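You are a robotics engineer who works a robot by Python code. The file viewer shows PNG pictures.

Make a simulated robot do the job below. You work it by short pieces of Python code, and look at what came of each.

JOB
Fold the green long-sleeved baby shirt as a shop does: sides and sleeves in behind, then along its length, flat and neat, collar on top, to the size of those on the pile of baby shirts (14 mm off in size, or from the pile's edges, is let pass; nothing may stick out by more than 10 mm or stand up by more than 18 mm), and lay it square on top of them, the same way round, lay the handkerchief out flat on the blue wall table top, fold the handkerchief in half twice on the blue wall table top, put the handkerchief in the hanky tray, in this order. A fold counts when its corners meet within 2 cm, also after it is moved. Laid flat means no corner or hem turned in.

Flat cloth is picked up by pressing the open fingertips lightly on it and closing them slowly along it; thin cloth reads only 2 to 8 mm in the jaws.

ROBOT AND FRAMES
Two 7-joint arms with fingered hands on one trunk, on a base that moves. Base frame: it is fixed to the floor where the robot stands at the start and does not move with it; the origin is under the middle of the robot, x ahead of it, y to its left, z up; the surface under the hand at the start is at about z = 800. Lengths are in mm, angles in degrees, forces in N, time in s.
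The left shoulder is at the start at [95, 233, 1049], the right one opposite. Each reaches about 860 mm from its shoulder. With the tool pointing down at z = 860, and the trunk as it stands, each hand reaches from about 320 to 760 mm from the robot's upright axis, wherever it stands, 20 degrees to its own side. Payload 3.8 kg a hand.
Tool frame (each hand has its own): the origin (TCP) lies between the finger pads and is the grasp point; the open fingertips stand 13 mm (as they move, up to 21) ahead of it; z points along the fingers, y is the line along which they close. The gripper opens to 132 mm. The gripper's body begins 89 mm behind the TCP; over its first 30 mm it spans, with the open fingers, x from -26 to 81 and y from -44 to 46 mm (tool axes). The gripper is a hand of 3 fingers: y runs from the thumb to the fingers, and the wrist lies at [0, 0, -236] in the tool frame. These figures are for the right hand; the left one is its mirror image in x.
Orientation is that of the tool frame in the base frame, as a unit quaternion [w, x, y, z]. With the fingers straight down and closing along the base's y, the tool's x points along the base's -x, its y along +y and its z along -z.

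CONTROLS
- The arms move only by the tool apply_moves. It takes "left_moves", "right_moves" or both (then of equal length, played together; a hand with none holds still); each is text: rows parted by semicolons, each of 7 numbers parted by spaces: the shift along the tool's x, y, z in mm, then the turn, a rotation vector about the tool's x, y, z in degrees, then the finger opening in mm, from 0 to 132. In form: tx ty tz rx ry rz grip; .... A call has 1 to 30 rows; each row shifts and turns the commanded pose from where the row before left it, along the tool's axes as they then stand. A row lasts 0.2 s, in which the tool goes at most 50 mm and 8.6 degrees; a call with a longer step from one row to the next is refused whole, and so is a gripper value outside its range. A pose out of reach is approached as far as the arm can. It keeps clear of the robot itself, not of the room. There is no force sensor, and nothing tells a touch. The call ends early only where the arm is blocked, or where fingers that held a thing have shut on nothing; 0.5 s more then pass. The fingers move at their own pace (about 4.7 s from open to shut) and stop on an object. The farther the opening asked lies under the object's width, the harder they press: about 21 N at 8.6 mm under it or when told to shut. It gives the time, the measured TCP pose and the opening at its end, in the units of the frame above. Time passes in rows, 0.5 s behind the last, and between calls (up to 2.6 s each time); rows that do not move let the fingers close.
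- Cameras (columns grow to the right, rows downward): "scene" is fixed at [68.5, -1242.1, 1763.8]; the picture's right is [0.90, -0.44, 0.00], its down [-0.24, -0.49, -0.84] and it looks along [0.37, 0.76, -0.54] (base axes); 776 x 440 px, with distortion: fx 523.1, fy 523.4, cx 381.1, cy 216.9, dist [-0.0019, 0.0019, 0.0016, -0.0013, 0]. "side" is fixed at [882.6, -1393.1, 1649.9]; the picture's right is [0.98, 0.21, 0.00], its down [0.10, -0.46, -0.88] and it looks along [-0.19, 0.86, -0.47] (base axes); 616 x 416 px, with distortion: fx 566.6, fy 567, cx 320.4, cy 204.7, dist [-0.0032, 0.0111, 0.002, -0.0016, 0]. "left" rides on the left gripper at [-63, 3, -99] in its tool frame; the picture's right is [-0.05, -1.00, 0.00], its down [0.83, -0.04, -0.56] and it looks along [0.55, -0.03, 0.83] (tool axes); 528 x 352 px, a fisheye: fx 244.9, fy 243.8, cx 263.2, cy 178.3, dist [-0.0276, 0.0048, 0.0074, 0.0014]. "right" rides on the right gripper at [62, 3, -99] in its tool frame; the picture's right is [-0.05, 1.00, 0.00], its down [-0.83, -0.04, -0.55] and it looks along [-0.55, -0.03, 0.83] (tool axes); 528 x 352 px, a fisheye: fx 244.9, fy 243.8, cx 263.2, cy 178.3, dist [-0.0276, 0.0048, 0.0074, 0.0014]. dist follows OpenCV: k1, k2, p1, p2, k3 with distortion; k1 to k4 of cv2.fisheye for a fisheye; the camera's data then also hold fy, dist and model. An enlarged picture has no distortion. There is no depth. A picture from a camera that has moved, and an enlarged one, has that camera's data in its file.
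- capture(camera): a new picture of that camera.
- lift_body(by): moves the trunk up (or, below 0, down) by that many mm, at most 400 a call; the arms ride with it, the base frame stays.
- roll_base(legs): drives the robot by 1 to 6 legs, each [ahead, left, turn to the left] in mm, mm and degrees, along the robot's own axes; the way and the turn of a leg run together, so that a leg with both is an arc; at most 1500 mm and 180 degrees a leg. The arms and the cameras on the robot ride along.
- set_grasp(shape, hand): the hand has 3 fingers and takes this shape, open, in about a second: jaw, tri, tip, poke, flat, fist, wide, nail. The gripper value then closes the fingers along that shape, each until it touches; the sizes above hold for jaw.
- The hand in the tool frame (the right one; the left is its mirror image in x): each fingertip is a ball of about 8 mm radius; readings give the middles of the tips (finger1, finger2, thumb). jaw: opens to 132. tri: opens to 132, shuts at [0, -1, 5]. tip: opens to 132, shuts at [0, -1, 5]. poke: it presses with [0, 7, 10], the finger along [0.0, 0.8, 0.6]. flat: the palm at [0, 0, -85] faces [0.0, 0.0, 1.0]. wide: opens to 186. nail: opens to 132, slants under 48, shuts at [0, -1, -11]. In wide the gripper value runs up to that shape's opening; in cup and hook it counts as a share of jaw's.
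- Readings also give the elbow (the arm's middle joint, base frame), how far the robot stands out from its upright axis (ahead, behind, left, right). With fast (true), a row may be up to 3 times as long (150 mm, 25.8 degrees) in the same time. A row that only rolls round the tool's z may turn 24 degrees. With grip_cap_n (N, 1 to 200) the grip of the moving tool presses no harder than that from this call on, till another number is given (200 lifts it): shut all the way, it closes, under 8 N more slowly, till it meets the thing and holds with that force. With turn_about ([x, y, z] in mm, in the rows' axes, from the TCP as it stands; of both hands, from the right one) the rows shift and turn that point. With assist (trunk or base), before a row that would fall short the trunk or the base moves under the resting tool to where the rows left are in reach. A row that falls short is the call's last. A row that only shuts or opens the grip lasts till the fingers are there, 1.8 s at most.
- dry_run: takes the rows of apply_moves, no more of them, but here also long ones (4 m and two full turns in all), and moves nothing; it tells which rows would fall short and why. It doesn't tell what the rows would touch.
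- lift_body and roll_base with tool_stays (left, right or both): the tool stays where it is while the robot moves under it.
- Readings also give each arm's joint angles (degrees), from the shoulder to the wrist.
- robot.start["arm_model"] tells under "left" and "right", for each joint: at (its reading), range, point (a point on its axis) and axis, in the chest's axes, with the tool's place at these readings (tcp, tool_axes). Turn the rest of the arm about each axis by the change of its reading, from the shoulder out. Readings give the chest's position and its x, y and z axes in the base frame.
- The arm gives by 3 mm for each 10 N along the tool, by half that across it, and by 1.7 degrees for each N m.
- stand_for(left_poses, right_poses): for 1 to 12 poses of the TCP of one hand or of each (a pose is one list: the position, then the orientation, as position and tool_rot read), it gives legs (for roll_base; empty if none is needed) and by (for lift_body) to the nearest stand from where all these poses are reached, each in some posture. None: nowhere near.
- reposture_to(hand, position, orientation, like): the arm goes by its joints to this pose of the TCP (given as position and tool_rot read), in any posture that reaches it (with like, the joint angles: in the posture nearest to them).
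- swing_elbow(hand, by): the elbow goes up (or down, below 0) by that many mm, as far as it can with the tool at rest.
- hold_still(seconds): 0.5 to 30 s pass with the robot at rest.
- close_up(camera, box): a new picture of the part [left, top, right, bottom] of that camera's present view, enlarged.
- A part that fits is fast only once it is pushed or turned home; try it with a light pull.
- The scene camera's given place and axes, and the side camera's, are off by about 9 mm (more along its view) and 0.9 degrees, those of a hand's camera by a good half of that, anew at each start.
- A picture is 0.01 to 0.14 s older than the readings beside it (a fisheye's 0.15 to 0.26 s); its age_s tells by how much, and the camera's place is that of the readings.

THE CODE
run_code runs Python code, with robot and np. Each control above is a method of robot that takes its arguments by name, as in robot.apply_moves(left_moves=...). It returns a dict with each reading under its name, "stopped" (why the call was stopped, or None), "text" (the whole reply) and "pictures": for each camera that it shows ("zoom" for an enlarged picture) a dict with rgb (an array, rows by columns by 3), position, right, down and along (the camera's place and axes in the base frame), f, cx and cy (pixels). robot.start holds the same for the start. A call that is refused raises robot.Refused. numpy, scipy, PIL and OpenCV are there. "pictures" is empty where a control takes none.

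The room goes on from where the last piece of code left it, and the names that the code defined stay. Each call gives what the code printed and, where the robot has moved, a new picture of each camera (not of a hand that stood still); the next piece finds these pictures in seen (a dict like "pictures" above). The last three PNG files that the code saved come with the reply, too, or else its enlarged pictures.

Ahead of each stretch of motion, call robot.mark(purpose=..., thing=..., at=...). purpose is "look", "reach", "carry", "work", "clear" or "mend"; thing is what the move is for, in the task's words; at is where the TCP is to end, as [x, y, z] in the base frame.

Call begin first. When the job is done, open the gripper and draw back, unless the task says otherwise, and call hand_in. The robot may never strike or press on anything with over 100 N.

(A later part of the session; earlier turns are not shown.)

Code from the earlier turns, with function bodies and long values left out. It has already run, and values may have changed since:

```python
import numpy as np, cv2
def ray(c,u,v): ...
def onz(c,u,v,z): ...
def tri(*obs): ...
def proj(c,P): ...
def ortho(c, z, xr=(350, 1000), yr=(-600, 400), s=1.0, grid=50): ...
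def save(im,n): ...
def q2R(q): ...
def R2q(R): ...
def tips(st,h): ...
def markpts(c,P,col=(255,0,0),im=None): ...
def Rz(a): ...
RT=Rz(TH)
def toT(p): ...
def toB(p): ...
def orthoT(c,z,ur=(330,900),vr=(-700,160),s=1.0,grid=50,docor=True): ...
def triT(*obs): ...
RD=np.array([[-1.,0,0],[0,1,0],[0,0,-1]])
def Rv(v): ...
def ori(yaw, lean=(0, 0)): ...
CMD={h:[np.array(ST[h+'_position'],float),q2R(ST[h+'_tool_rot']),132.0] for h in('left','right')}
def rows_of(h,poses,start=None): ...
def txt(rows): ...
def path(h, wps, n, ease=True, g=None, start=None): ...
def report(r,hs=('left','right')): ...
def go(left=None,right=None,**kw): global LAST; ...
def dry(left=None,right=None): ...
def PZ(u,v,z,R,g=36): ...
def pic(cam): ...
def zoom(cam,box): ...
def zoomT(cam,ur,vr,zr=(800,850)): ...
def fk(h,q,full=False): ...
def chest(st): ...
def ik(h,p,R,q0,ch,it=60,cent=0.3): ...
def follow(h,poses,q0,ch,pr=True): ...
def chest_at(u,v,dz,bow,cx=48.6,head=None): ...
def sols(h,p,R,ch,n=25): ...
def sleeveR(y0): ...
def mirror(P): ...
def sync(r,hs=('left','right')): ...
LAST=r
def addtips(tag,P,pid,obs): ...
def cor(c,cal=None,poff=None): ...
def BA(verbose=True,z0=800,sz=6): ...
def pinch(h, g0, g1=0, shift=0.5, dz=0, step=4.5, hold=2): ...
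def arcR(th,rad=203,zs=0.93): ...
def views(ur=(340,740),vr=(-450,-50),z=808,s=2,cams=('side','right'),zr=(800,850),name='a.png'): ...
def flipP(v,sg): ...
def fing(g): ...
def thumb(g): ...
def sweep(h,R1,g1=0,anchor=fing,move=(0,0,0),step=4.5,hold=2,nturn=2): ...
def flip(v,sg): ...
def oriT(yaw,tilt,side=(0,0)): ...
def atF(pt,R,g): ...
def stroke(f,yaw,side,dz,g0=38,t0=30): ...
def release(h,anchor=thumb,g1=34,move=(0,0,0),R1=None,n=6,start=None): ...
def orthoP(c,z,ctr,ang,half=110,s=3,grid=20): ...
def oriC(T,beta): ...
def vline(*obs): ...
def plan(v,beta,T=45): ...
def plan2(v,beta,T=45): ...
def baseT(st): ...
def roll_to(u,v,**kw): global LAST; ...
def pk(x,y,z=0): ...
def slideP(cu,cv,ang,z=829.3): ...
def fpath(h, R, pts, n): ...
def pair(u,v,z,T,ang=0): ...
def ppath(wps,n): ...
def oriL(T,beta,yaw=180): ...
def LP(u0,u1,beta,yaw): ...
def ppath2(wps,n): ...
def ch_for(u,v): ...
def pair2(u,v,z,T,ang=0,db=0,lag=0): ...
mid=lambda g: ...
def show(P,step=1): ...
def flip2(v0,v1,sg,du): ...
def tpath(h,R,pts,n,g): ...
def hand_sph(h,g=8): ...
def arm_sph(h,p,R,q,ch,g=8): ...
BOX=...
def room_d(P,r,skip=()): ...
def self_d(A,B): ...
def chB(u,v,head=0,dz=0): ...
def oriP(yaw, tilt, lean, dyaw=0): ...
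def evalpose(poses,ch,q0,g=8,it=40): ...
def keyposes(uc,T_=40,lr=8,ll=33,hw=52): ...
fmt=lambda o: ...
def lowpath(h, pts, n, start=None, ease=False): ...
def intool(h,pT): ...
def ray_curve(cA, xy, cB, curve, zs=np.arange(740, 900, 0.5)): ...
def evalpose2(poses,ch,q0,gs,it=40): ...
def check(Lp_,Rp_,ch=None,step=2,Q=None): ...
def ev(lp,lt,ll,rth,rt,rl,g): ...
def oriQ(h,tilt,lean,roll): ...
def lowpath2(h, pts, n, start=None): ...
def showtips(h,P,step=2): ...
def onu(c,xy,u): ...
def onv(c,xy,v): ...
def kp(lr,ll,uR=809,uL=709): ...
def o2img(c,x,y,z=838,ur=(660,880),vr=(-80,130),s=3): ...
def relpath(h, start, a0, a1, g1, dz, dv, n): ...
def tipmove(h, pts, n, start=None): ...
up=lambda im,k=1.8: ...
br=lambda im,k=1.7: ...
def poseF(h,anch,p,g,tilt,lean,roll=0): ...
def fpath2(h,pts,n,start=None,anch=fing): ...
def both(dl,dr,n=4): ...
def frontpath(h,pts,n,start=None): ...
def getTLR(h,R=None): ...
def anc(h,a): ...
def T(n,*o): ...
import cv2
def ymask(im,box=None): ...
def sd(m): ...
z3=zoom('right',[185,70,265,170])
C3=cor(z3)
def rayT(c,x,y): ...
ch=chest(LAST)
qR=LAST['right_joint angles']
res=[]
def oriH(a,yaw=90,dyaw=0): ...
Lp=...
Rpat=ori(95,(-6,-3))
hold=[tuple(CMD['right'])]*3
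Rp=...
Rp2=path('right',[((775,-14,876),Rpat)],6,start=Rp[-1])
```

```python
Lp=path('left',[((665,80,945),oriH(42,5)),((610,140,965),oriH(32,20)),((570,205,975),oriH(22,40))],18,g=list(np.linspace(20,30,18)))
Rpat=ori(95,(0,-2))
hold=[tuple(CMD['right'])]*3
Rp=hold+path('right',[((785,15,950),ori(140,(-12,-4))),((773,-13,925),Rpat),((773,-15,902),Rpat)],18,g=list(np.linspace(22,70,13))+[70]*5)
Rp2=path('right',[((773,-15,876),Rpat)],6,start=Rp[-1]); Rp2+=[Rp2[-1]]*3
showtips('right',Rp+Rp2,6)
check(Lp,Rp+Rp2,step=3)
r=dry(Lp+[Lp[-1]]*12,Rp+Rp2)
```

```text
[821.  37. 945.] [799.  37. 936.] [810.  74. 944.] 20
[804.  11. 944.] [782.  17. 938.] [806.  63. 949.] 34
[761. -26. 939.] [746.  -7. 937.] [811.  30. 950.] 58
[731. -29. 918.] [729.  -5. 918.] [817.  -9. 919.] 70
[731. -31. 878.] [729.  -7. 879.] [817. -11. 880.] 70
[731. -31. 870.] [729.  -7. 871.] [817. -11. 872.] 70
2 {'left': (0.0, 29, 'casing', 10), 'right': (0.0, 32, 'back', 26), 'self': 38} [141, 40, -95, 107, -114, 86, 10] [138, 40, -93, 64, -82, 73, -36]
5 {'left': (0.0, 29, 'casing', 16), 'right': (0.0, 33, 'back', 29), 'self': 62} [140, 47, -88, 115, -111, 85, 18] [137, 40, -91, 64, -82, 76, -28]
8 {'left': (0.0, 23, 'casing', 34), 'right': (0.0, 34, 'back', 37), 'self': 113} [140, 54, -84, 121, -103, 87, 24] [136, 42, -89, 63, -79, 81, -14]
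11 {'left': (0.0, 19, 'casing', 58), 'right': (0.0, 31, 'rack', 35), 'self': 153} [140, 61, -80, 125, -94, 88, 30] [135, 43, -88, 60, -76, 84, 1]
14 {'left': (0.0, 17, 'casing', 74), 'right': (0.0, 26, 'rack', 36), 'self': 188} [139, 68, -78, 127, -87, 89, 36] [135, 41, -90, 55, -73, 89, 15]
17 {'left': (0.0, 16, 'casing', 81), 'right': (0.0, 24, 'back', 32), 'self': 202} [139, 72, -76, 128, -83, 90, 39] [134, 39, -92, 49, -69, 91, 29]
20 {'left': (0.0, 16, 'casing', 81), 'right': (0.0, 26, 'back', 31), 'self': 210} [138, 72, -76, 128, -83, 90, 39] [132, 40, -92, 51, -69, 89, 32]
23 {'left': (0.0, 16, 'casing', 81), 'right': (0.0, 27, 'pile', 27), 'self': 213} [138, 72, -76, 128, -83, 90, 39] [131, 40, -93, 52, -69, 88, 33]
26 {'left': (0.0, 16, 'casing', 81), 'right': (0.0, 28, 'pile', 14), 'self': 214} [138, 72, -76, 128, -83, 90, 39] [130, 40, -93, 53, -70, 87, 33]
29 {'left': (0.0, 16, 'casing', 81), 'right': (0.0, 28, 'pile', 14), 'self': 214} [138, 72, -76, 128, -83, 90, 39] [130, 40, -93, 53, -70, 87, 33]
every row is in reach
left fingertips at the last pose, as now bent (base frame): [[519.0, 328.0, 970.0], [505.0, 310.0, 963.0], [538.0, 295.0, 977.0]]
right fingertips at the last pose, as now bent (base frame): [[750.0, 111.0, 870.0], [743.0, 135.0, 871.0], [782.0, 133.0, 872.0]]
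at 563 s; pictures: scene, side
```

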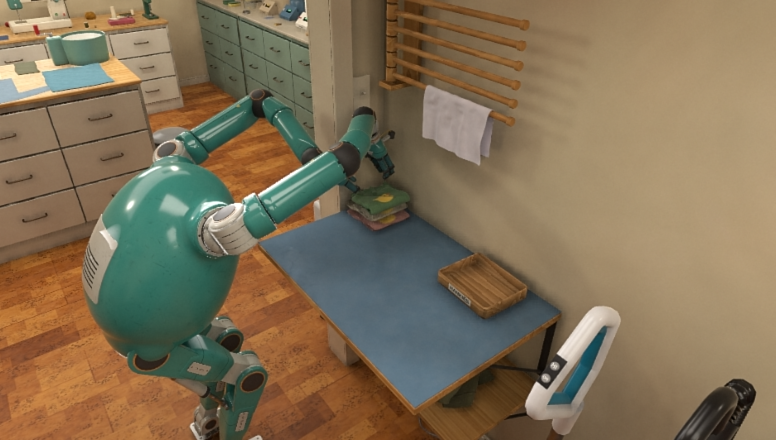

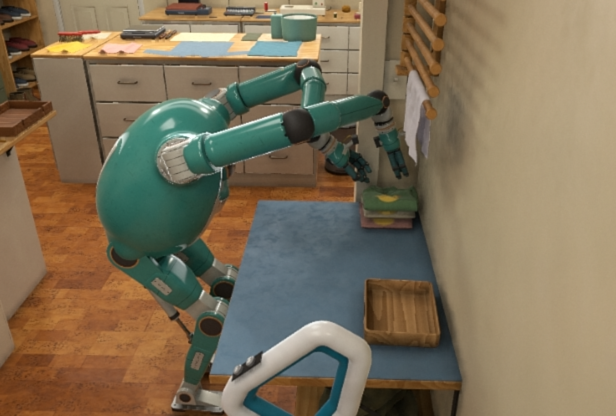

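```python
robot.mark(purpose='work',thing='green baby shirt: pat the fold flat',at=[float(x) for x in Rp2[-1][0]])
go(left=Lp,right=Rp+Rp2,grip_cap_n=12)
c1p=zoomT('scene',(670,880),(-70,140),(810,920)); c2p=zoomT('side',(670,880),(-70,140),(810,920))
save(c1p['rgb'],'b.png'); save(c2p['rgb'],'c.png')
```

```text
t 569.7
left T [570.3 205.6 975.8] err [0.3 0.6 0.8] rot err 0.4 w 28.3 tips [[-11.2, 22.9, 5.7], [11.9, 22.6, 5.4], [0.1, -23.7, 4.0]] tipz [968.1 961.9 977.9] q [142.5, 72.3, -81.3, 128.2, -82.5, 86.6, 37.7]
right T [774.4 -15.2 877.7] err [ 1.4 -0.2  1.7] rot err 0.3 w 69.6 tips [[12.1, 42.9, 4.9], [-12.6, 42.2, 4.9], [-0.9, -44.2, 4.5]] tipz [872.1 873.1 873.5] q [133.5, 39.2, -101.9, 51.8, -61.8, 83.0, 30.9]
at 570 s; pictures: scene, right, left, side, b.png, c.png
```

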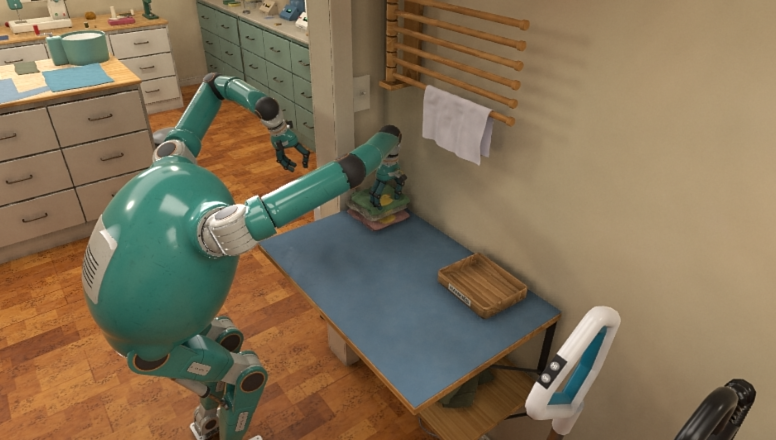

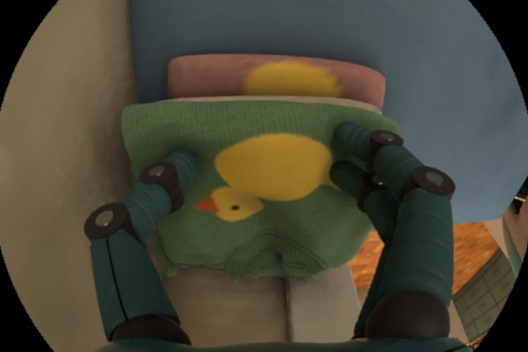

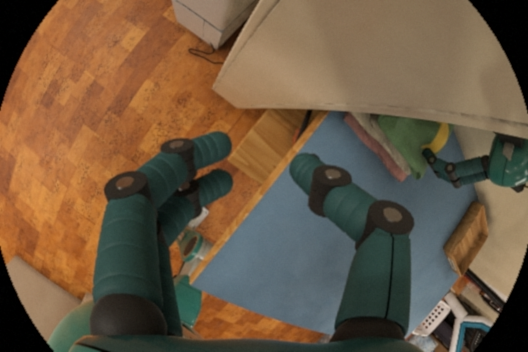

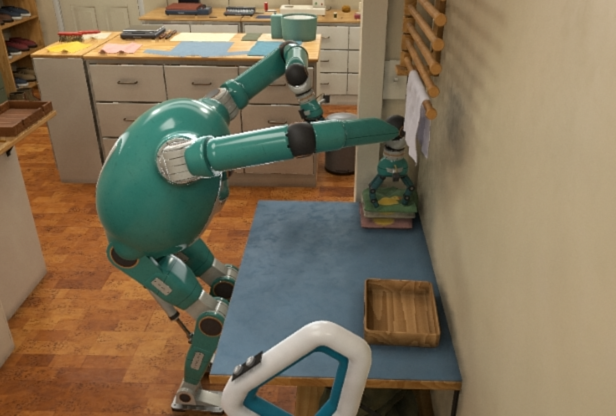

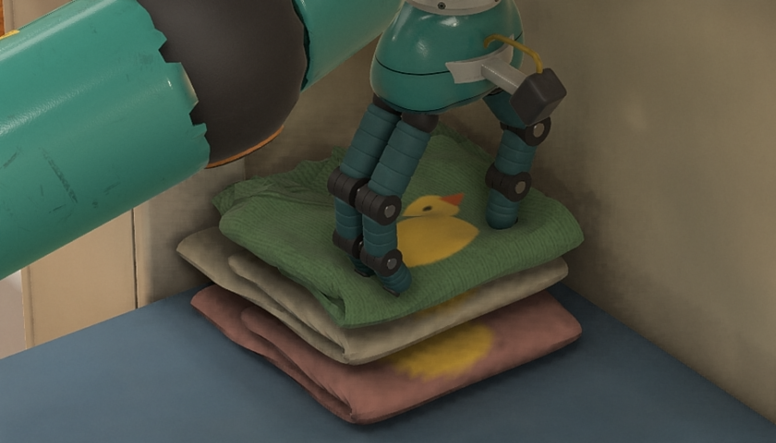

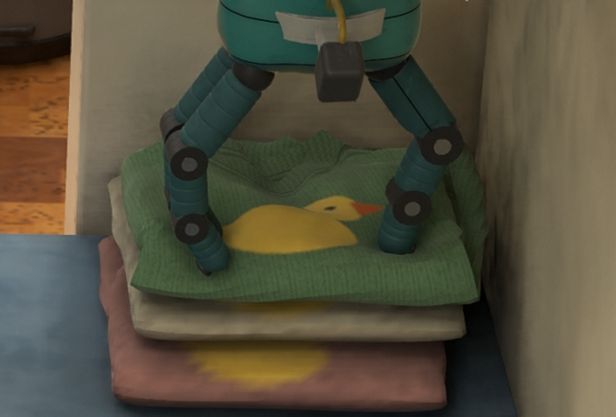

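```python
Rhk=ori(104,(0,-17)); GH=118
def thumbpose(tp,R=Rhk,g=GH): return toT(toB(tp)-R@thumb(g))
P1=path('right',[((773,-15,870),Rpat)],2,ease=False); P1+=[P1[-1]]*3
pre=thumbpose((782,122,900)); print(pre)
P2=path('right',[((773,-15,905),Rpat),((758,20,928),ori(98,(0,-7))),(pre+np.array([4,-15,18]),ori(103,(0,-15))),(pre,Rhk)],19,g=[70]*3+list(np.linspace(70,GH,13))+[GH]*3,start=P1[-1])
showtips('right',P1+P2,3)
check([tuple(CMD['left'])],P1+P2,step=3)
```

```text
[716.  105.  899.2]
[731. -31. 867.] [729.  -7. 868.] [817. -11. 869.] 70
[731. -31. 864.] [729.  -7. 865.] [817. -11. 866.] 70
[731. -31. 876.] [729.  -7. 876.] [817. -11. 877.] 70
[728. -29. 905.] [726.  -5. 906.] [818.  -9. 907.] 74
[710.  -1. 921.] [707.  22. 923.] [811.  24. 924.] 86
[689.  26. 918.] [685.  49. 922.] [800.  57. 924.] 98
[666.  54. 910.] [661.  77. 916.] [788.  91. 920.] 110
[655.  75. 895.] [649.  97. 901.] [783. 116. 908.] 118
[654.  80. 886.] [648. 102. 893.] [782. 122. 900.] 118
2 {'left': (0.0, 16, 'casing', 81), 'right': (0.0, 32, 'pile', 8), 'self': 214} [140, 72, -79, 128, -83, 88, 38] [132, 39, -99, 53, -65, 83, 32]
5 {'left': (0.0, 16, 'casing', 81), 'right': (0.0, 30, 'pile', 12), 'self': 214} [139, 72, -78, 128, -83, 89, 38] [131, 40, -97, 52, -66, 85, 32]
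8 {'left': (0.0, 16, 'casing', 81), 'right': (0.0, 27, 'back', 31), 'self': 210} [139, 72, -77, 128, -83, 89, 38] [133, 39, -96, 50, -66, 88, 32]
11 {'left': (0.0, 16, 'casing', 81), 'right': (0.0, 27, 'back', 36), 'self': 185} [138, 72, -77, 128, -83, 90, 38] [134, 40, -93, 52, -65, 88, 32]
14 {'left': (0.0, 16, 'casing', 81), 'right': (0.0, 29, 'back', 48), 'self': 154} [138, 72, -76, 128, -83, 90, 39] [134, 41, -90, 57, -64, 86, 34]
17 {'left': (0.0, 16, 'casing', 81), 'right': (0.0, 33, 'leftwall', 51), 'self': 124} [138, 72, -76, 128, -83, 90, 39] [133, 41, -88, 63, -64, 82, 37]
20 {'left': (0.0, 16, 'casing', 81), 'right': (0.0, 36, 'leftwall', 20), 'self': 101} [138, 72, -76, 128, -83, 90, 39] [131, 41, -86, 67, -65, 79, 39]
23 {'left': (0.0, 16, 'casing', 81), 'right': (0.0, 39, 'leftwall', 9), 'self': 99} [138, 72, -76, 128, -83, 90, 39] [129, 41, -85, 68, -66, 76, 39]
at 570 s; pictures: none, as the robot has not moved
```

```python
go(right=P1,grip_cap_n=12)
robot.mark(purpose='mend',thing='beige baby shirt that was pushed off square: hook its end',at=[float(x) for x in P2[-1][0]])
go(right=P2,grip_cap_n=12)
c1=zoomT('scene',(670,880),(-70,140),(810,920)); c2=zoomT('side',(670,880),(-70,140),(810,920))
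save(c1['rgb'],'b.png'); save(c2['rgb'],'c.png')
cr=pic('right'); save(up(br(cr['rgb'],1.5),2),'a.png')
print(toT(tips(LAST,'right')))
```

```text
t 570.8
right T [774.9 -15.1 875.3] err [ 1.9 -0.1  5.3] rot err 0.5 w 69.8 tips [[12.1, 42.9, 4.9], [-12.6, 42.2, 4.9], [-0.9, -44.2, 4.5]] tipz [869.5 870.5 871.3] q [133.3, 39.3, -101.9, 52.0, -62.0, 82.5, 31.1]
t 575.1
right T [716.9 104.9 899. ] err [ 0.8 -0.1 -0.2] rot err 0.3 w 117.1 tips [[12.5, 66.4, 5.1], [-12.1, 66.7, 5.0], [0.5, -67.7, 4.0]] tipz [886.2 893.2 899.5] q [135.1, 40.5, -95.3, 67.9, -56.8, 71.5, 36.0]
[[655.5  79.2 886.2]
 [649.2 101.9 893.2]
 [782.6 121.5 899.5]]
at 575 s; pictures: scene, right, side, b.png, c.png, a.png
```

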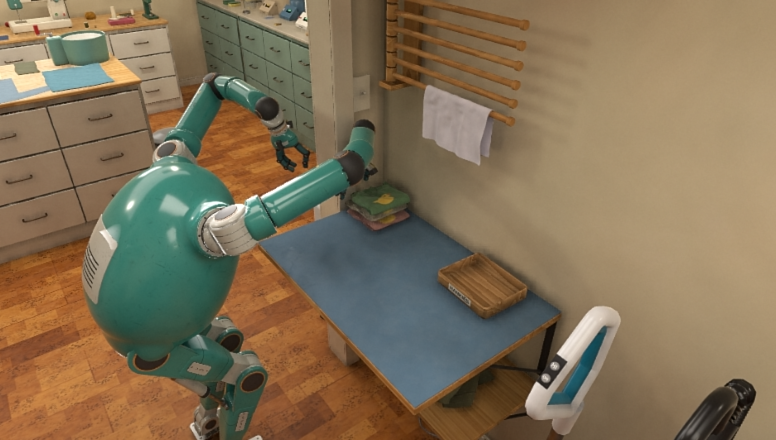

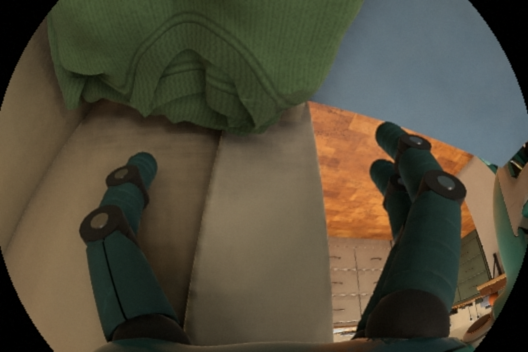

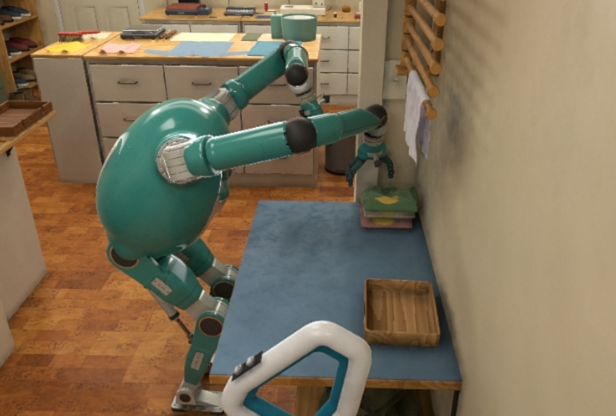

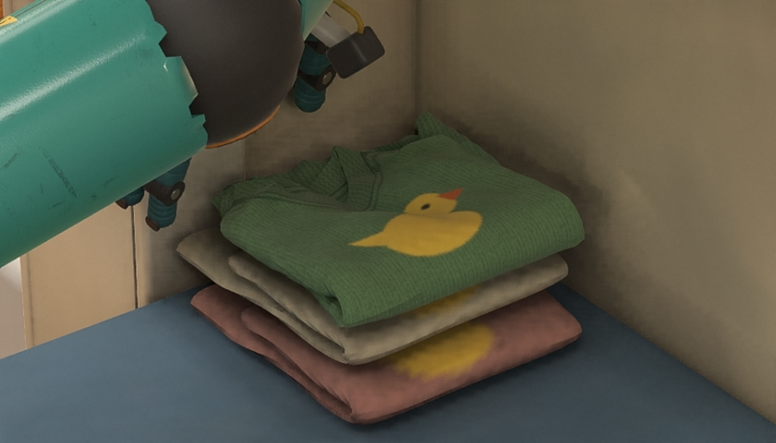

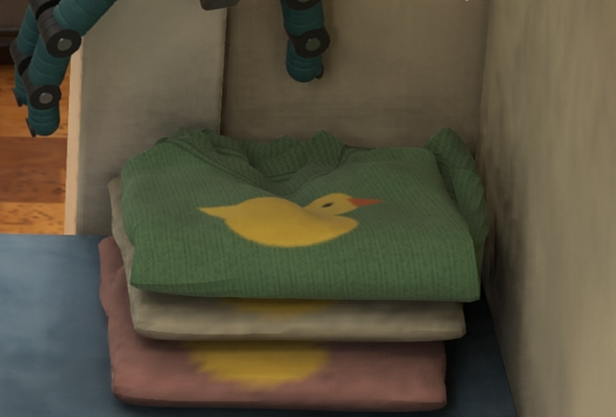

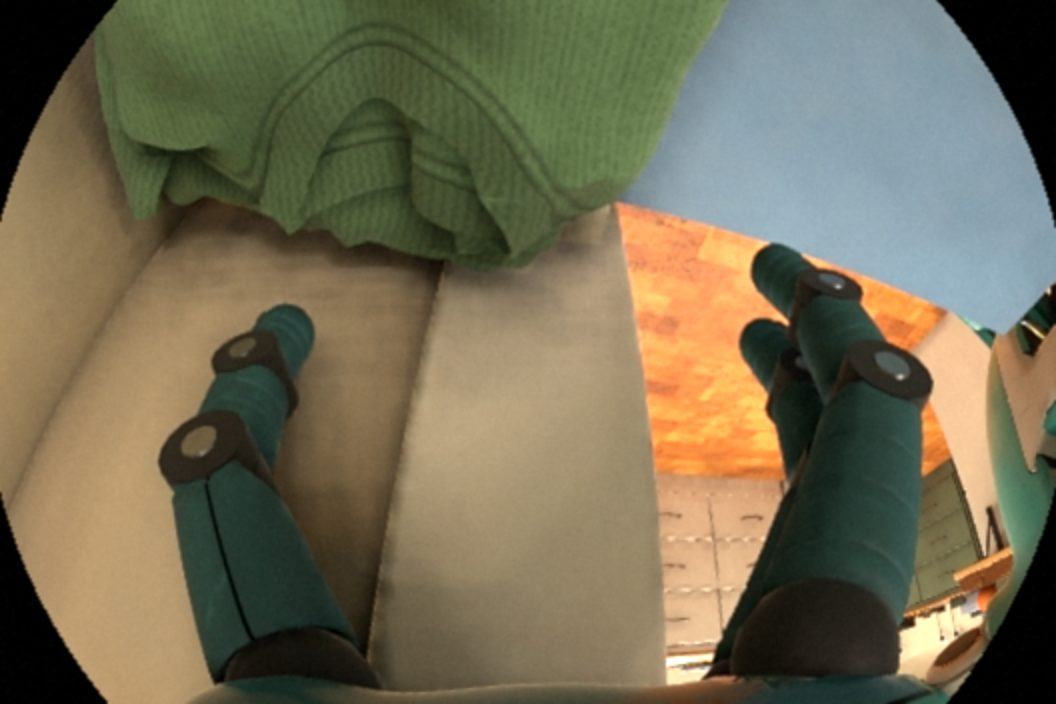

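```python
T('tail',(c1,348,245),(c2,197,208)); T('beak',(c1,463,189),(c2,384,200)); T('eye',(c1,425,207),(c2,327,205))
print('before, same two cameras:'); 
z4=zoom('right',[20,20,300,300]); save(up(br(z4['rgb'],1.7),2),'a.png')
z5=zoom('left',[330,90,470,200]); save(up(br(z5['rgb'],1.4),2),'b.png')
```

```text
tail [727.4   4.7 875.7] [0.5 0.5]
beak [815.6  18.  874.9] [0.8 0.8]
eye [789.2  18.  872. ] [0.5 0.5]
before, same two cameras:
at 575 s; pictures: a.png, b.png
```

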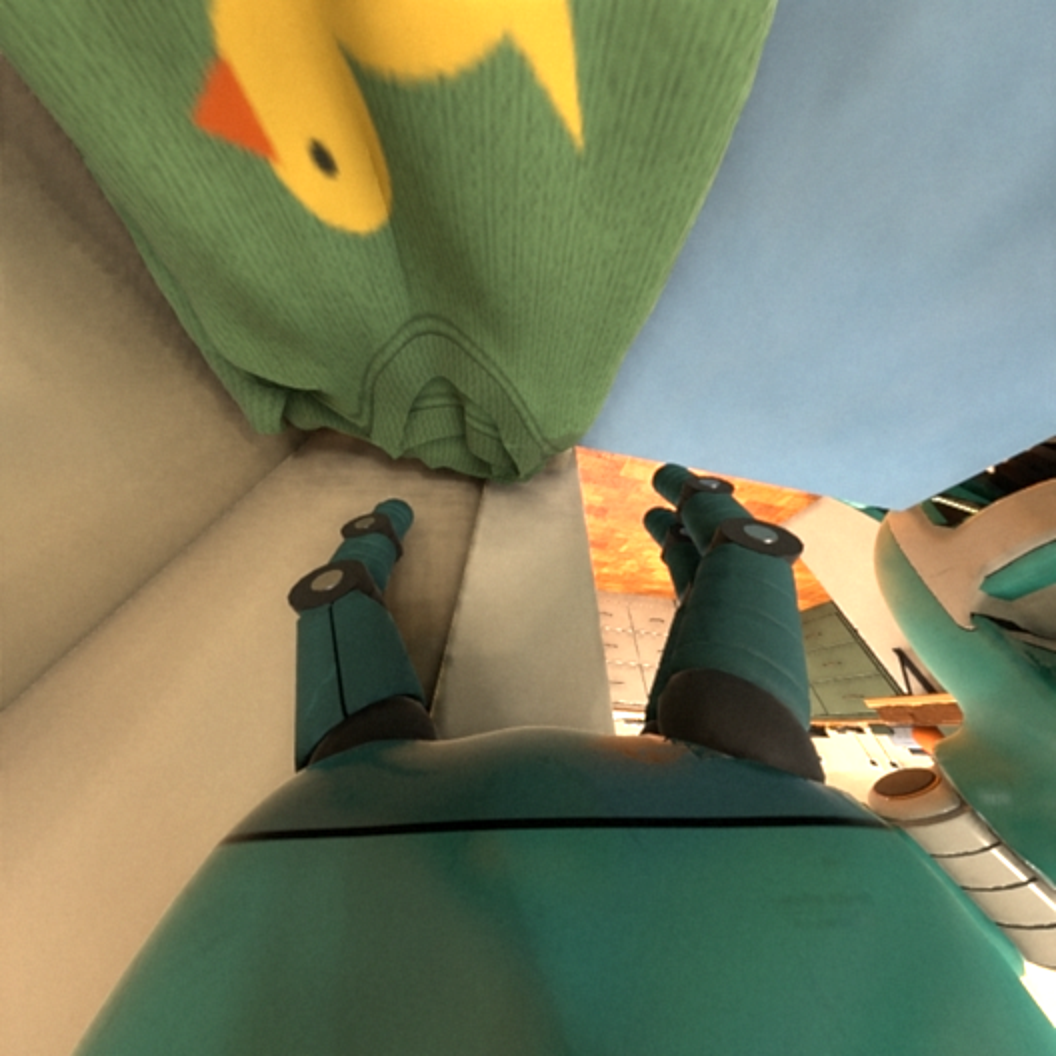

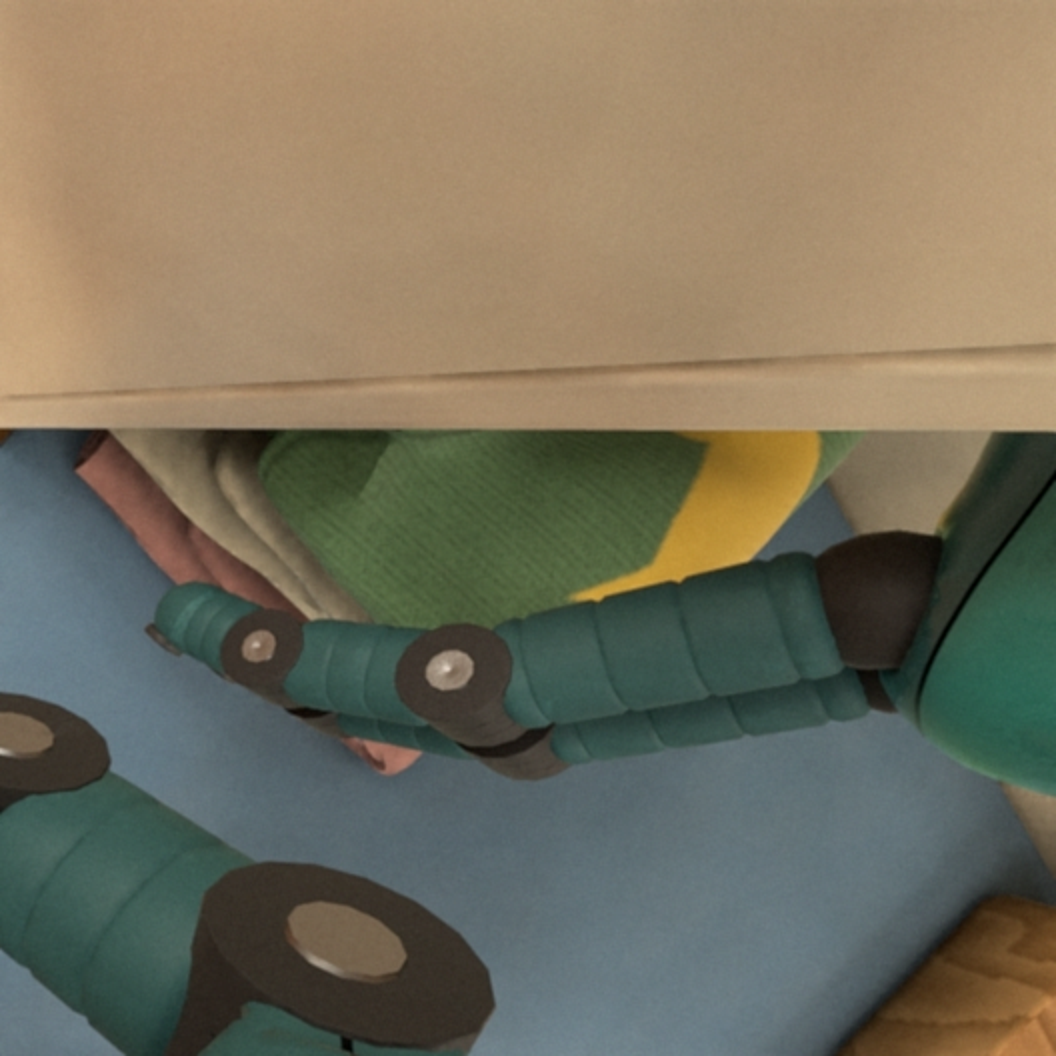

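```python
def vline(*obs):
    A=[];b=[]
    for c,x,y in obs:
        o,d=rayT(c,x,y); n=np.array([-d[1],d[0]]); n/=np.linalg.norm(n); A.append(n); b.append(n@o[:2])
    s=np.linalg.lstsq(np.array(A),np.array(b),rcond=None)[0]; return np.round(s,1),np.round(np.array(A)@s-b,1)
def rayT(c,x,y):
    C=cor(c); o=toT(C['position']); p=toT(onz(C,x,y,o[2]-100)); return o,(p-o)
print('corner hand',vline((z3,20,88),(z3,167,148),(z4,74,292),(z4,148,225)))
print('corner all',vline((z3,20,88),(z4,74,292),(c1,418,60),(c2,484,60)))
print('casing far',vline((z4,238,255),(c1,243,150),(c2,222,60)))
print('casing near',vline((z4,292,250),(c1,136,260),(c2,80,100)))
T('collar far tip',(z4,198,229),(c1,333,148),(c2,323,131))
T('tail',(c1,348,245),(c2,197,208),(z4,291,76)); T('beak',(c1,463,189),(c2,384,200),(z4,96,60)); T('eye',(c1,425,207),(c2,327,205),(z4,161,79))
```

```text
corner hand (array([874.3, 143.9]), array([-0. ,  0. , -0.2,  0.2]))
corner all (array([876.2, 144.3]), array([-1.6, -1.1,  2.4,  0.3]))
casing far (array([745.5, 131.4]), array([-0.2,  0. ,  0.1]))
casing near (array([674.4, 133.8]), array([-1.2, -1.2,  2.1]))
collar far tip [795.7 115.6 863.2] [1.2 1.1 0.8]
tail [726.5   4.9 875.8] [0.9 1.1 1.8]
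beak [815.3  18.  874.7] [0.6 1.1 0.6]
eye [788.8  17.7 872. ] [0.3 0.8 0.7]
at 575 s; pictures: none, as the robot has not moved
```

```python
BOX['leftwall']=([747,143,0],[1000,260,3000]); BOX['casing']=([674,131,0],[747,270,3000])
H1=path('right',[(thumbpose((778,131,882)),Rhk),(thumbpose((777,133,862)),Rhk),(thumbpose((777,133,843)),Rhk)],10)
H2=path('right',[(thumbpose((777,121,843)),Rhk)],6,start=H1[-1]); H2+=[H2[-1]]
showtips('right',H1+H2,4)
ch=chest(LAST); q=LAST['right_joint angles']
for p,R,g in (H1[4],H1[-1]):
    q,e,m,el=ik('right',p,R,q,ch); P,r=arm_sph('right',p,R,q,ch,g); print({k:round(v) for k,v in room_d(P,r).items()})
robot.mark(purpose='mend',thing='beige baby shirt: draw it back square on the pile',at=[float(x) for x in H2[-1][0]])
go(right=H1+[H1[-1]],grip_cap_n=12)
print(toT(tips(LAST,'right')))
c1a=zoomT('scene',(670,880),(-70,140),(810,920)); save(c1a['rgb'],'b.png')
```

```text
[653.  81. 884.] [647. 103. 891.] [781. 123. 898.] 118
[649.  90. 859.] [643. 112. 866.] [777. 132. 873.] 118
[649.  91. 832.] [643. 113. 838.] [777. 133. 845.] 118
[649.  85. 829.] [643. 107. 836.] [777. 127. 843.] 118
[649.  79. 829.] [643. 101. 836.] [777. 121. 843.] 118
[649.  79. 829.] [643. 101. 836.] [777. 121. 843.] 118
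{'back': 81, 'leftwall': 3, 'casing': 14, 'switch': 55, 'rack': 123, 'rods': 159, 'hanky': 146, 'table': 49, 'pile': 18}
{'back': 81, 'leftwall': 2, 'casing': 13, 'switch': 75, 'rack': 152, 'rods': 187, 'hanky': 153, 'table': 19, 'pile': 1}
t 577.4
right T [712.  116.7 843.1] err [0.9 0.7 0.9] rot err 0.2 w 117.4 tips [[12.5, 66.4, 5.1], [-12.1, 66.7, 5.0], [0.5, -68.9, 4.3]] tipz [830.  837.  843.7] q [131.8, 38.5, -98.6, 70.3, -58.3, 64.4, 37.2]
[[650.6  91.1 830. ]
 [644.3 113.8 837. ]
 [778.9 133.6 843.7]]
at 577 s; pictures: scene, right, side, b.png
```

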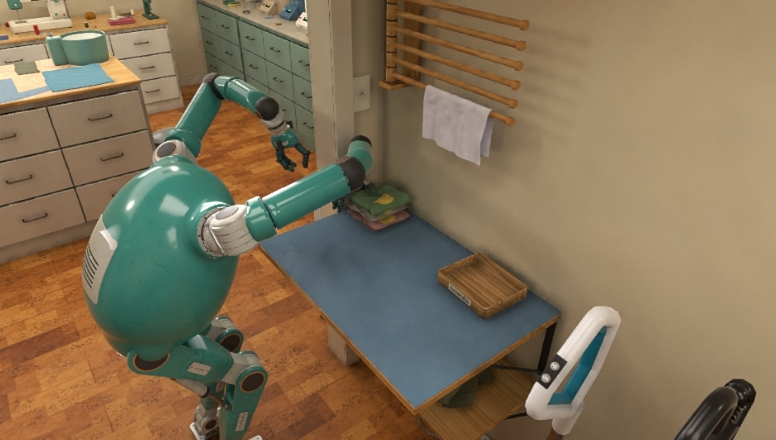

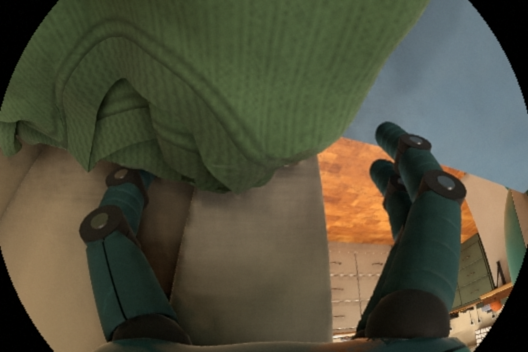

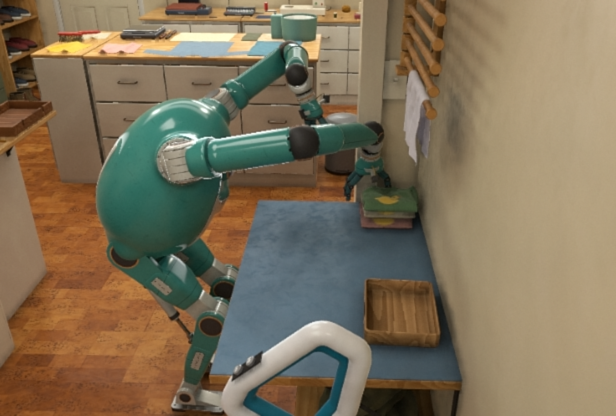

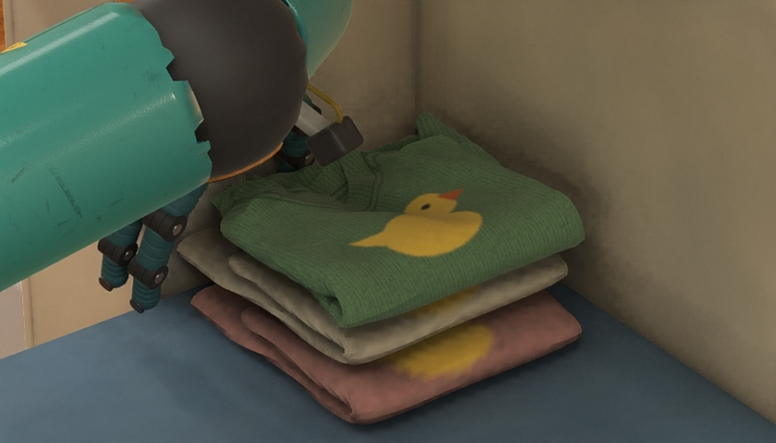

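```python
go(right=H2,grip_cap_n=12)
print(toT(tips(LAST,'right')))
c1b=zoomT('scene',(670,880),(-70,140),(810,920)); c2b=zoomT('side',(670,880),(-70,140),(810,920)); save(c1b['rgb'],'b.png'); save(c2b['rgb'],'c.png')
def shift(ca,cb,x,y,w=14,s=30):
    A=cv2.cvtColor(ca['rgb'],cv2.COLOR_RGB2GRAY).astype(np.float32); B=cv2.cvtColor(cb['rgb'],cv2.COLOR_RGB2GRAY).astype(np.float32)
    t=A[y-w:y+w,x-w:x+w]; S=B[y-w-s:y+w+s,x-w-s:x+w+s]; m=cv2.matchTemplate(S,t,cv2.TM_CCOEFF_NORMED); j,i=np.unravel_index(m.argmax(),m.shape); return i-s,j-s,round(float(m.max()),2)
def mv(ca,cb,x,y,z,**k):
    dx,dy,sc=shift(ca,cb,x,y,**k); return np.round(toT(onz(cor(cb),x+dx,y+dy,z))-toT(onz(cor(ca),x,y,z)),1)[:2],sc
for nm,(x,y,z) in {'beige corner':(350,356,830),'beige far corner':(562,272,830),'beige near end':(186,250,832),'pink corner':(352,405,806),'eye':(425,207,872),'tail':(356,244,876)}.items(): print(nm,mv(c1a,c1b,x,y,z,s=18))
```

```text
t 579.0
right T [711.5 104.6 842.8] err [0.5 0.6 0.6] rot err 0.3 w 118.1 tips [[12.5, 66.4, 5.1], [-12.1, 66.7, 5.0], [0.0, -68.0, 5.3]] tipz [829.7 836.7 842.6] q [131.6, 40.4, -98.7, 71.9, -58.5, 64.4, 36.7]
[[650.3  78.8 829.7]
 [643.9 101.5 836.7]
 [777.4 122.2 842.6]]
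beige corner (array([ -1.1, -11.4]), 0.98)
beige far corner (array([ -0.7, -11.4]), 0.98)
beige near end (array([ -0.9, -11.5]), 0.92)
pink corner (array([-0.7, -5.5]), 0.98)
eye (array([-0.6, -9. ]), 0.99)
tail (array([-0.4, -8.8]), 0.98)
at 579 s; pictures: scene, right, side, b.png, c.png
```

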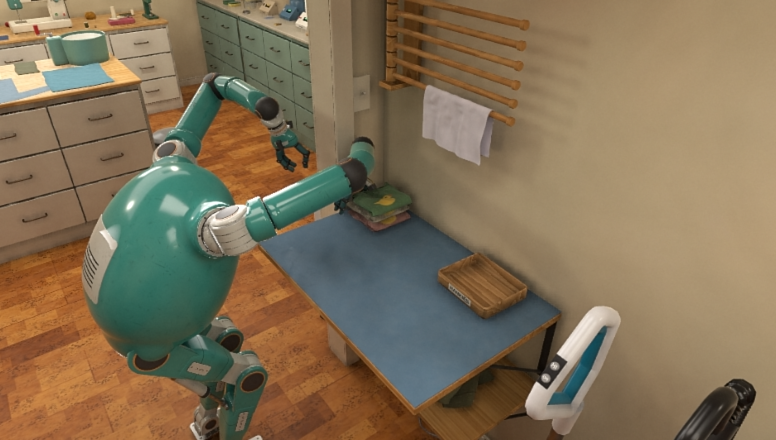

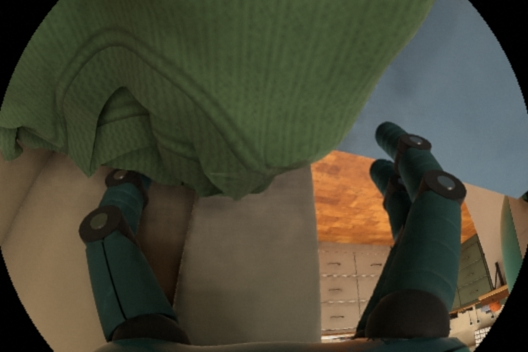

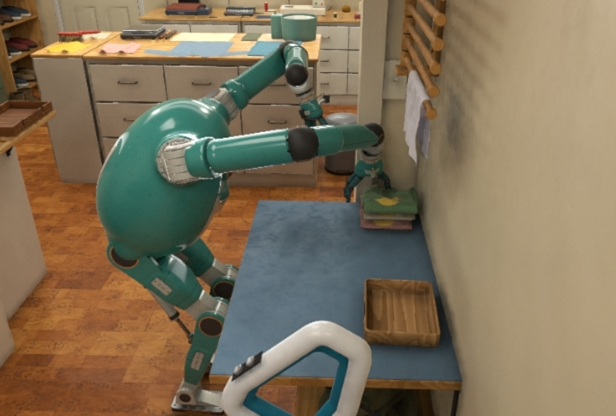

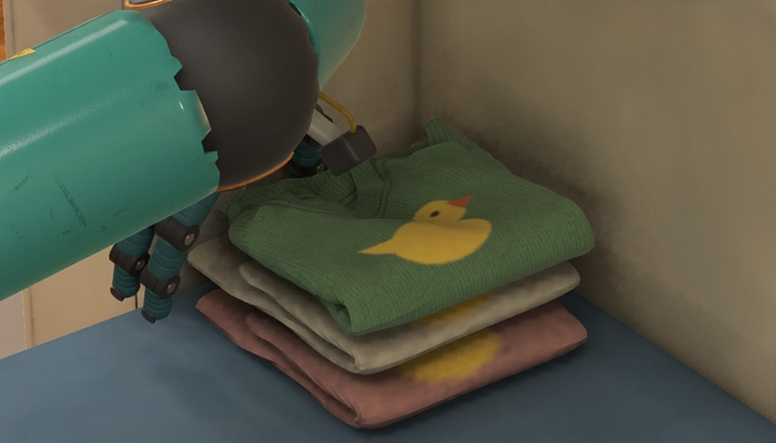

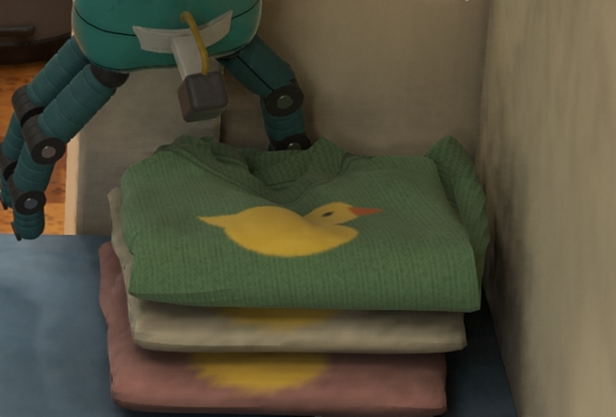

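```python
H3=path('right',[(thumbpose((777,109,843)),Rhk)],1,ease=False); H3+=[H3[-1]]
go(right=H3,grip_cap_n=12)
c1c=zoomT('scene',(670,880),(-70,140),(810,920)); c2c=zoomT('side',(670,880),(-70,140),(810,920)); save(c1c['rgb'],'b.png'); save(c2c['rgb'],'c.png')
for nm,(x,y,z) in {'beige corner':(350,356,830),'beige far corner':(562,272,830),'beige near end':(186,250,832),'pink corner':(352,405,806),'pink far':(575,335,806),'eye':(425,207,872),'tail':(356,244,876)}.items(): print(nm,mv(c1a,c1c,x,y,z,s=28))
```

```text
t 579.8
right T [711.8  92.2 842.4] err [0.8 0.2 0.2] rot err 0.3 w 117.4 tips [[12.5, 66.4, 5.1], [-12.1, 66.7, 5.0], [0.3, -66.9, 3.8]] tipz [829.3 836.3 843.4] q [131.3, 42.3, -98.7, 73.3, -58.8, 64.3, 36.2]
beige corner (array([ -2.3, -23.9]), 0.98)
beige far corner (array([ -2.3, -24.7]), 0.98)
beige near end (array([ -0.9, -23.6]), 0.88)
pink corner (array([-1.1, -8.8]), 0.97)
pink far (array([-1.2, -9.3]), 0.99)
eye (array([ -1.5, -21.9]), 0.97)
tail (array([ -1.4, -20.9]), 0.98)
at 580 s; pictures: scene, right, side, b.png, c.png
```

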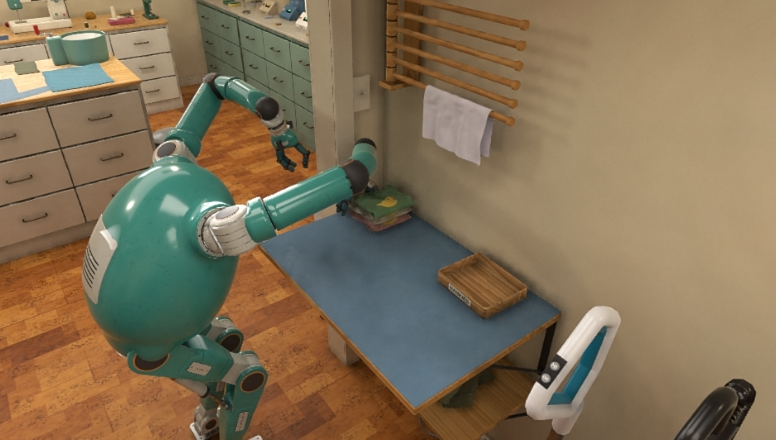

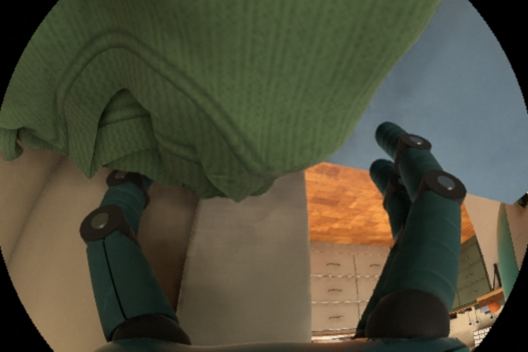

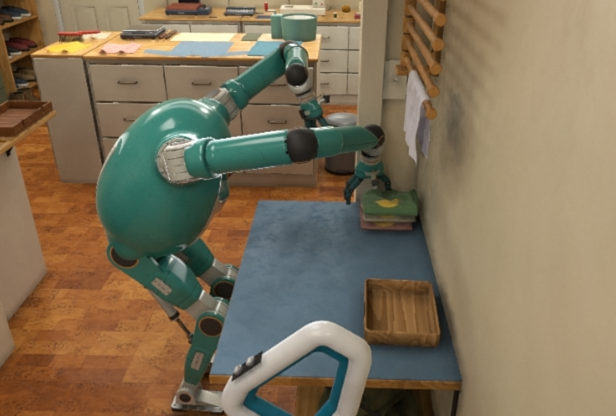

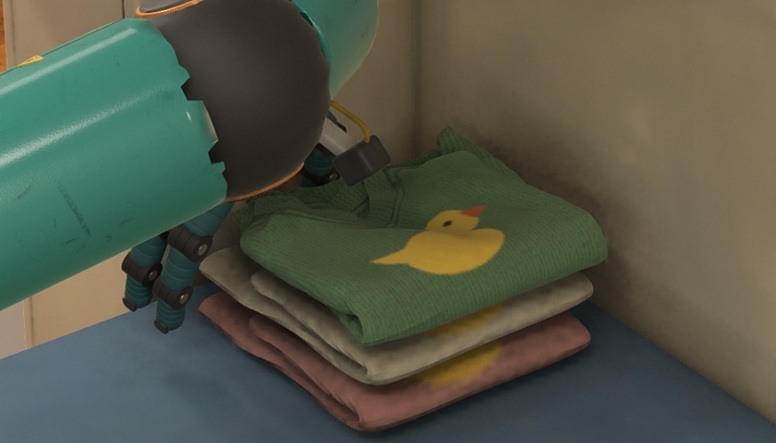

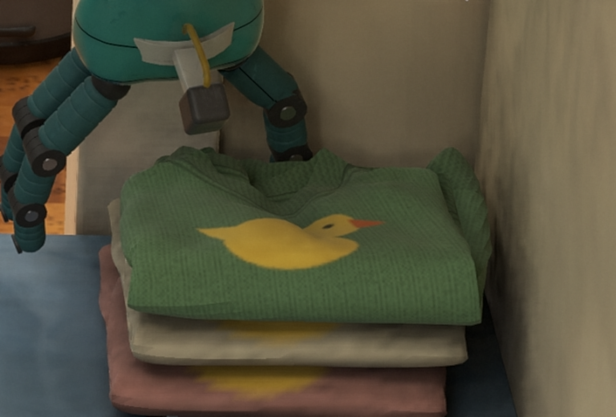

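```python
Rm=ori(99,(0,-4))
K1=path('right',[(thumbpose((777,120,845)),Rhk),(thumbpose((778,125,870)),Rhk),(thumbpose((781,121,905)),Rhk),((748,80,945),Rm)],16,g=[GH]*10+list(np.linspace(GH,100,6)))
K1+=[K1[-1]]
showtips('right',K1,3)
check([tuple(CMD['left'])],K1,step=3)
```

```text
[649.  70. 829.] [643.  93. 836.] [777. 113. 843.] 118
[650.  82. 848.] [644. 105. 855.] [778. 125. 862.] 118
[652.  80. 885.] [646. 102. 892.] [780. 122. 899.] 118
[658.  74. 912.] [653.  97. 917.] [788. 113. 922.] 118
[677.  65. 932.] [673.  88. 935.] [801.  99. 938.] 111
[692.  59. 939.] [689.  83. 940.] [806.  90. 941.] 100
[692.  59. 939.] [689.  83. 940.] [806.  90. 941.] 100
2 {'left': (0.0, 16, 'casing', 77), 'right': (0.0, 40, 'pile', -8), 'self': 117} [141, 72, -79, 128, -83, 88, 38] [130, 41, -95, 72, -61, 66, 38]
5 {'left': (0.0, 16, 'casing', 77), 'right': (0.0, 38, 'leftwall', 11), 'self': 103} [139, 72, -78, 128, -83, 89, 38] [132, 41, -91, 70, -62, 72, 39]
8 {'left': (0.0, 16, 'casing', 77), 'right': (0.0, 36, 'leftwall', 18), 'self': 94} [139, 72, -77, 128, -83, 89, 39] [134, 40, -89, 66, -62, 78, 39]
11 {'left': (0.0, 16, 'casing', 77), 'right': (0.0, 29, 'switch', 20), 'self': 98} [139, 71, -76, 128, -83, 90, 39] [136, 35, -90, 57, -63, 86, 38]
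14 {'left': (0.0, 16, 'casing', 77), 'right': (0.0, 24, 'switch', 12), 'self': 110} [138, 71, -76, 128, -83, 90, 39] [138, 31, -91, 47, -64, 91, 35]
16 {'left': (0.0, 16, 'casing', 77), 'right': (0.0, 23, 'switch', 11), 'self': 113} [138, 71, -76, 128, -83, 90, 39] [138, 30, -92, 45, -64, 92, 35]
at 580 s; pictures: none, as the robot has not moved
```

```python
Rm=ori(99,(0,-10))
K1=path('right',[(thumbpose((777,120,845)),Rhk),(thumbpose((778,125,870)),Rhk),(thumbpose((781,121,905)),Rhk),((748,55,932),Rm)],16,g=[GH]*10+list(np.linspace(GH,100,6)))
K1+=[K1[-1]]
check([tuple(CMD['left'])],K1,step=4)
robot.mark(purpose='clear',thing='beige baby shirt',at=[float(x) for x in K1[-1][0]])
go(right=K1,grip_cap_n=12)
c1=zoomT('scene',(670,880),(-70,140),(810,920)); c2=zoomT('side',(670,880),(-70,140),(810,920))
cr=pic('right'); zr_=zoomT('right',(690,865),(-65,110),(850,880))
save(up(br(zr_['rgb'],1.4),2),'a.png'); save(br(orthoT(cr,862,(660,890),(-100,130),4),1.4),'b.png'); save(c1['rgb'],'c.png')
```

```text
3 {'left': (0.0, 16, 'casing', 77), 'right': (0.0, 39, 'pile', 3), 'self': 115} [141, 72, -79, 128, -83, 88, 38] [131, 41, -95, 71, -61, 68, 38]
7 {'left': (0.0, 16, 'casing', 77), 'right': (0.0, 37, 'leftwall', 14), 'self': 97} [139, 72, -78, 128, -83, 89, 38] [133, 41, -91, 69, -61, 74, 38]
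11 {'left': (0.0, 16, 'casing', 77), 'right': (0.0, 34, 'casing', 40), 'self': 110} [139, 72, -77, 128, -83, 89, 39] [135, 40, -90, 62, -62, 81, 38]
15 {'left': (0.0, 16, 'casing', 77), 'right': (0.0, 30, 'back', 48), 'self': 137} [139, 71, -76, 128, -83, 90, 39] [135, 39, -90, 56, -63, 85, 35]
16 {'left': (0.0, 16, 'casing', 77), 'right': (0.0, 29, 'back', 48), 'self': 137} [138, 71, -76, 128, -83, 90, 39] [135, 39, -89, 56, -63, 86, 35]
t 583.7
right T [748.5  55.  932.3] err [0.5 0.  0.3] rot err 0.4 w 100.1 tips [[12.0, 56.7, 5.9], [-12.0, 56.3, 6.0], [0.5, -58.2, 5.6]] tipz [923.1 927.3 928. ] q [137.9, 38.4, -97.6, 54.9, -56.3, 82.8, 32.6]
at 584 s; pictures: scene, right, side, a.png, b.png, c.png
```

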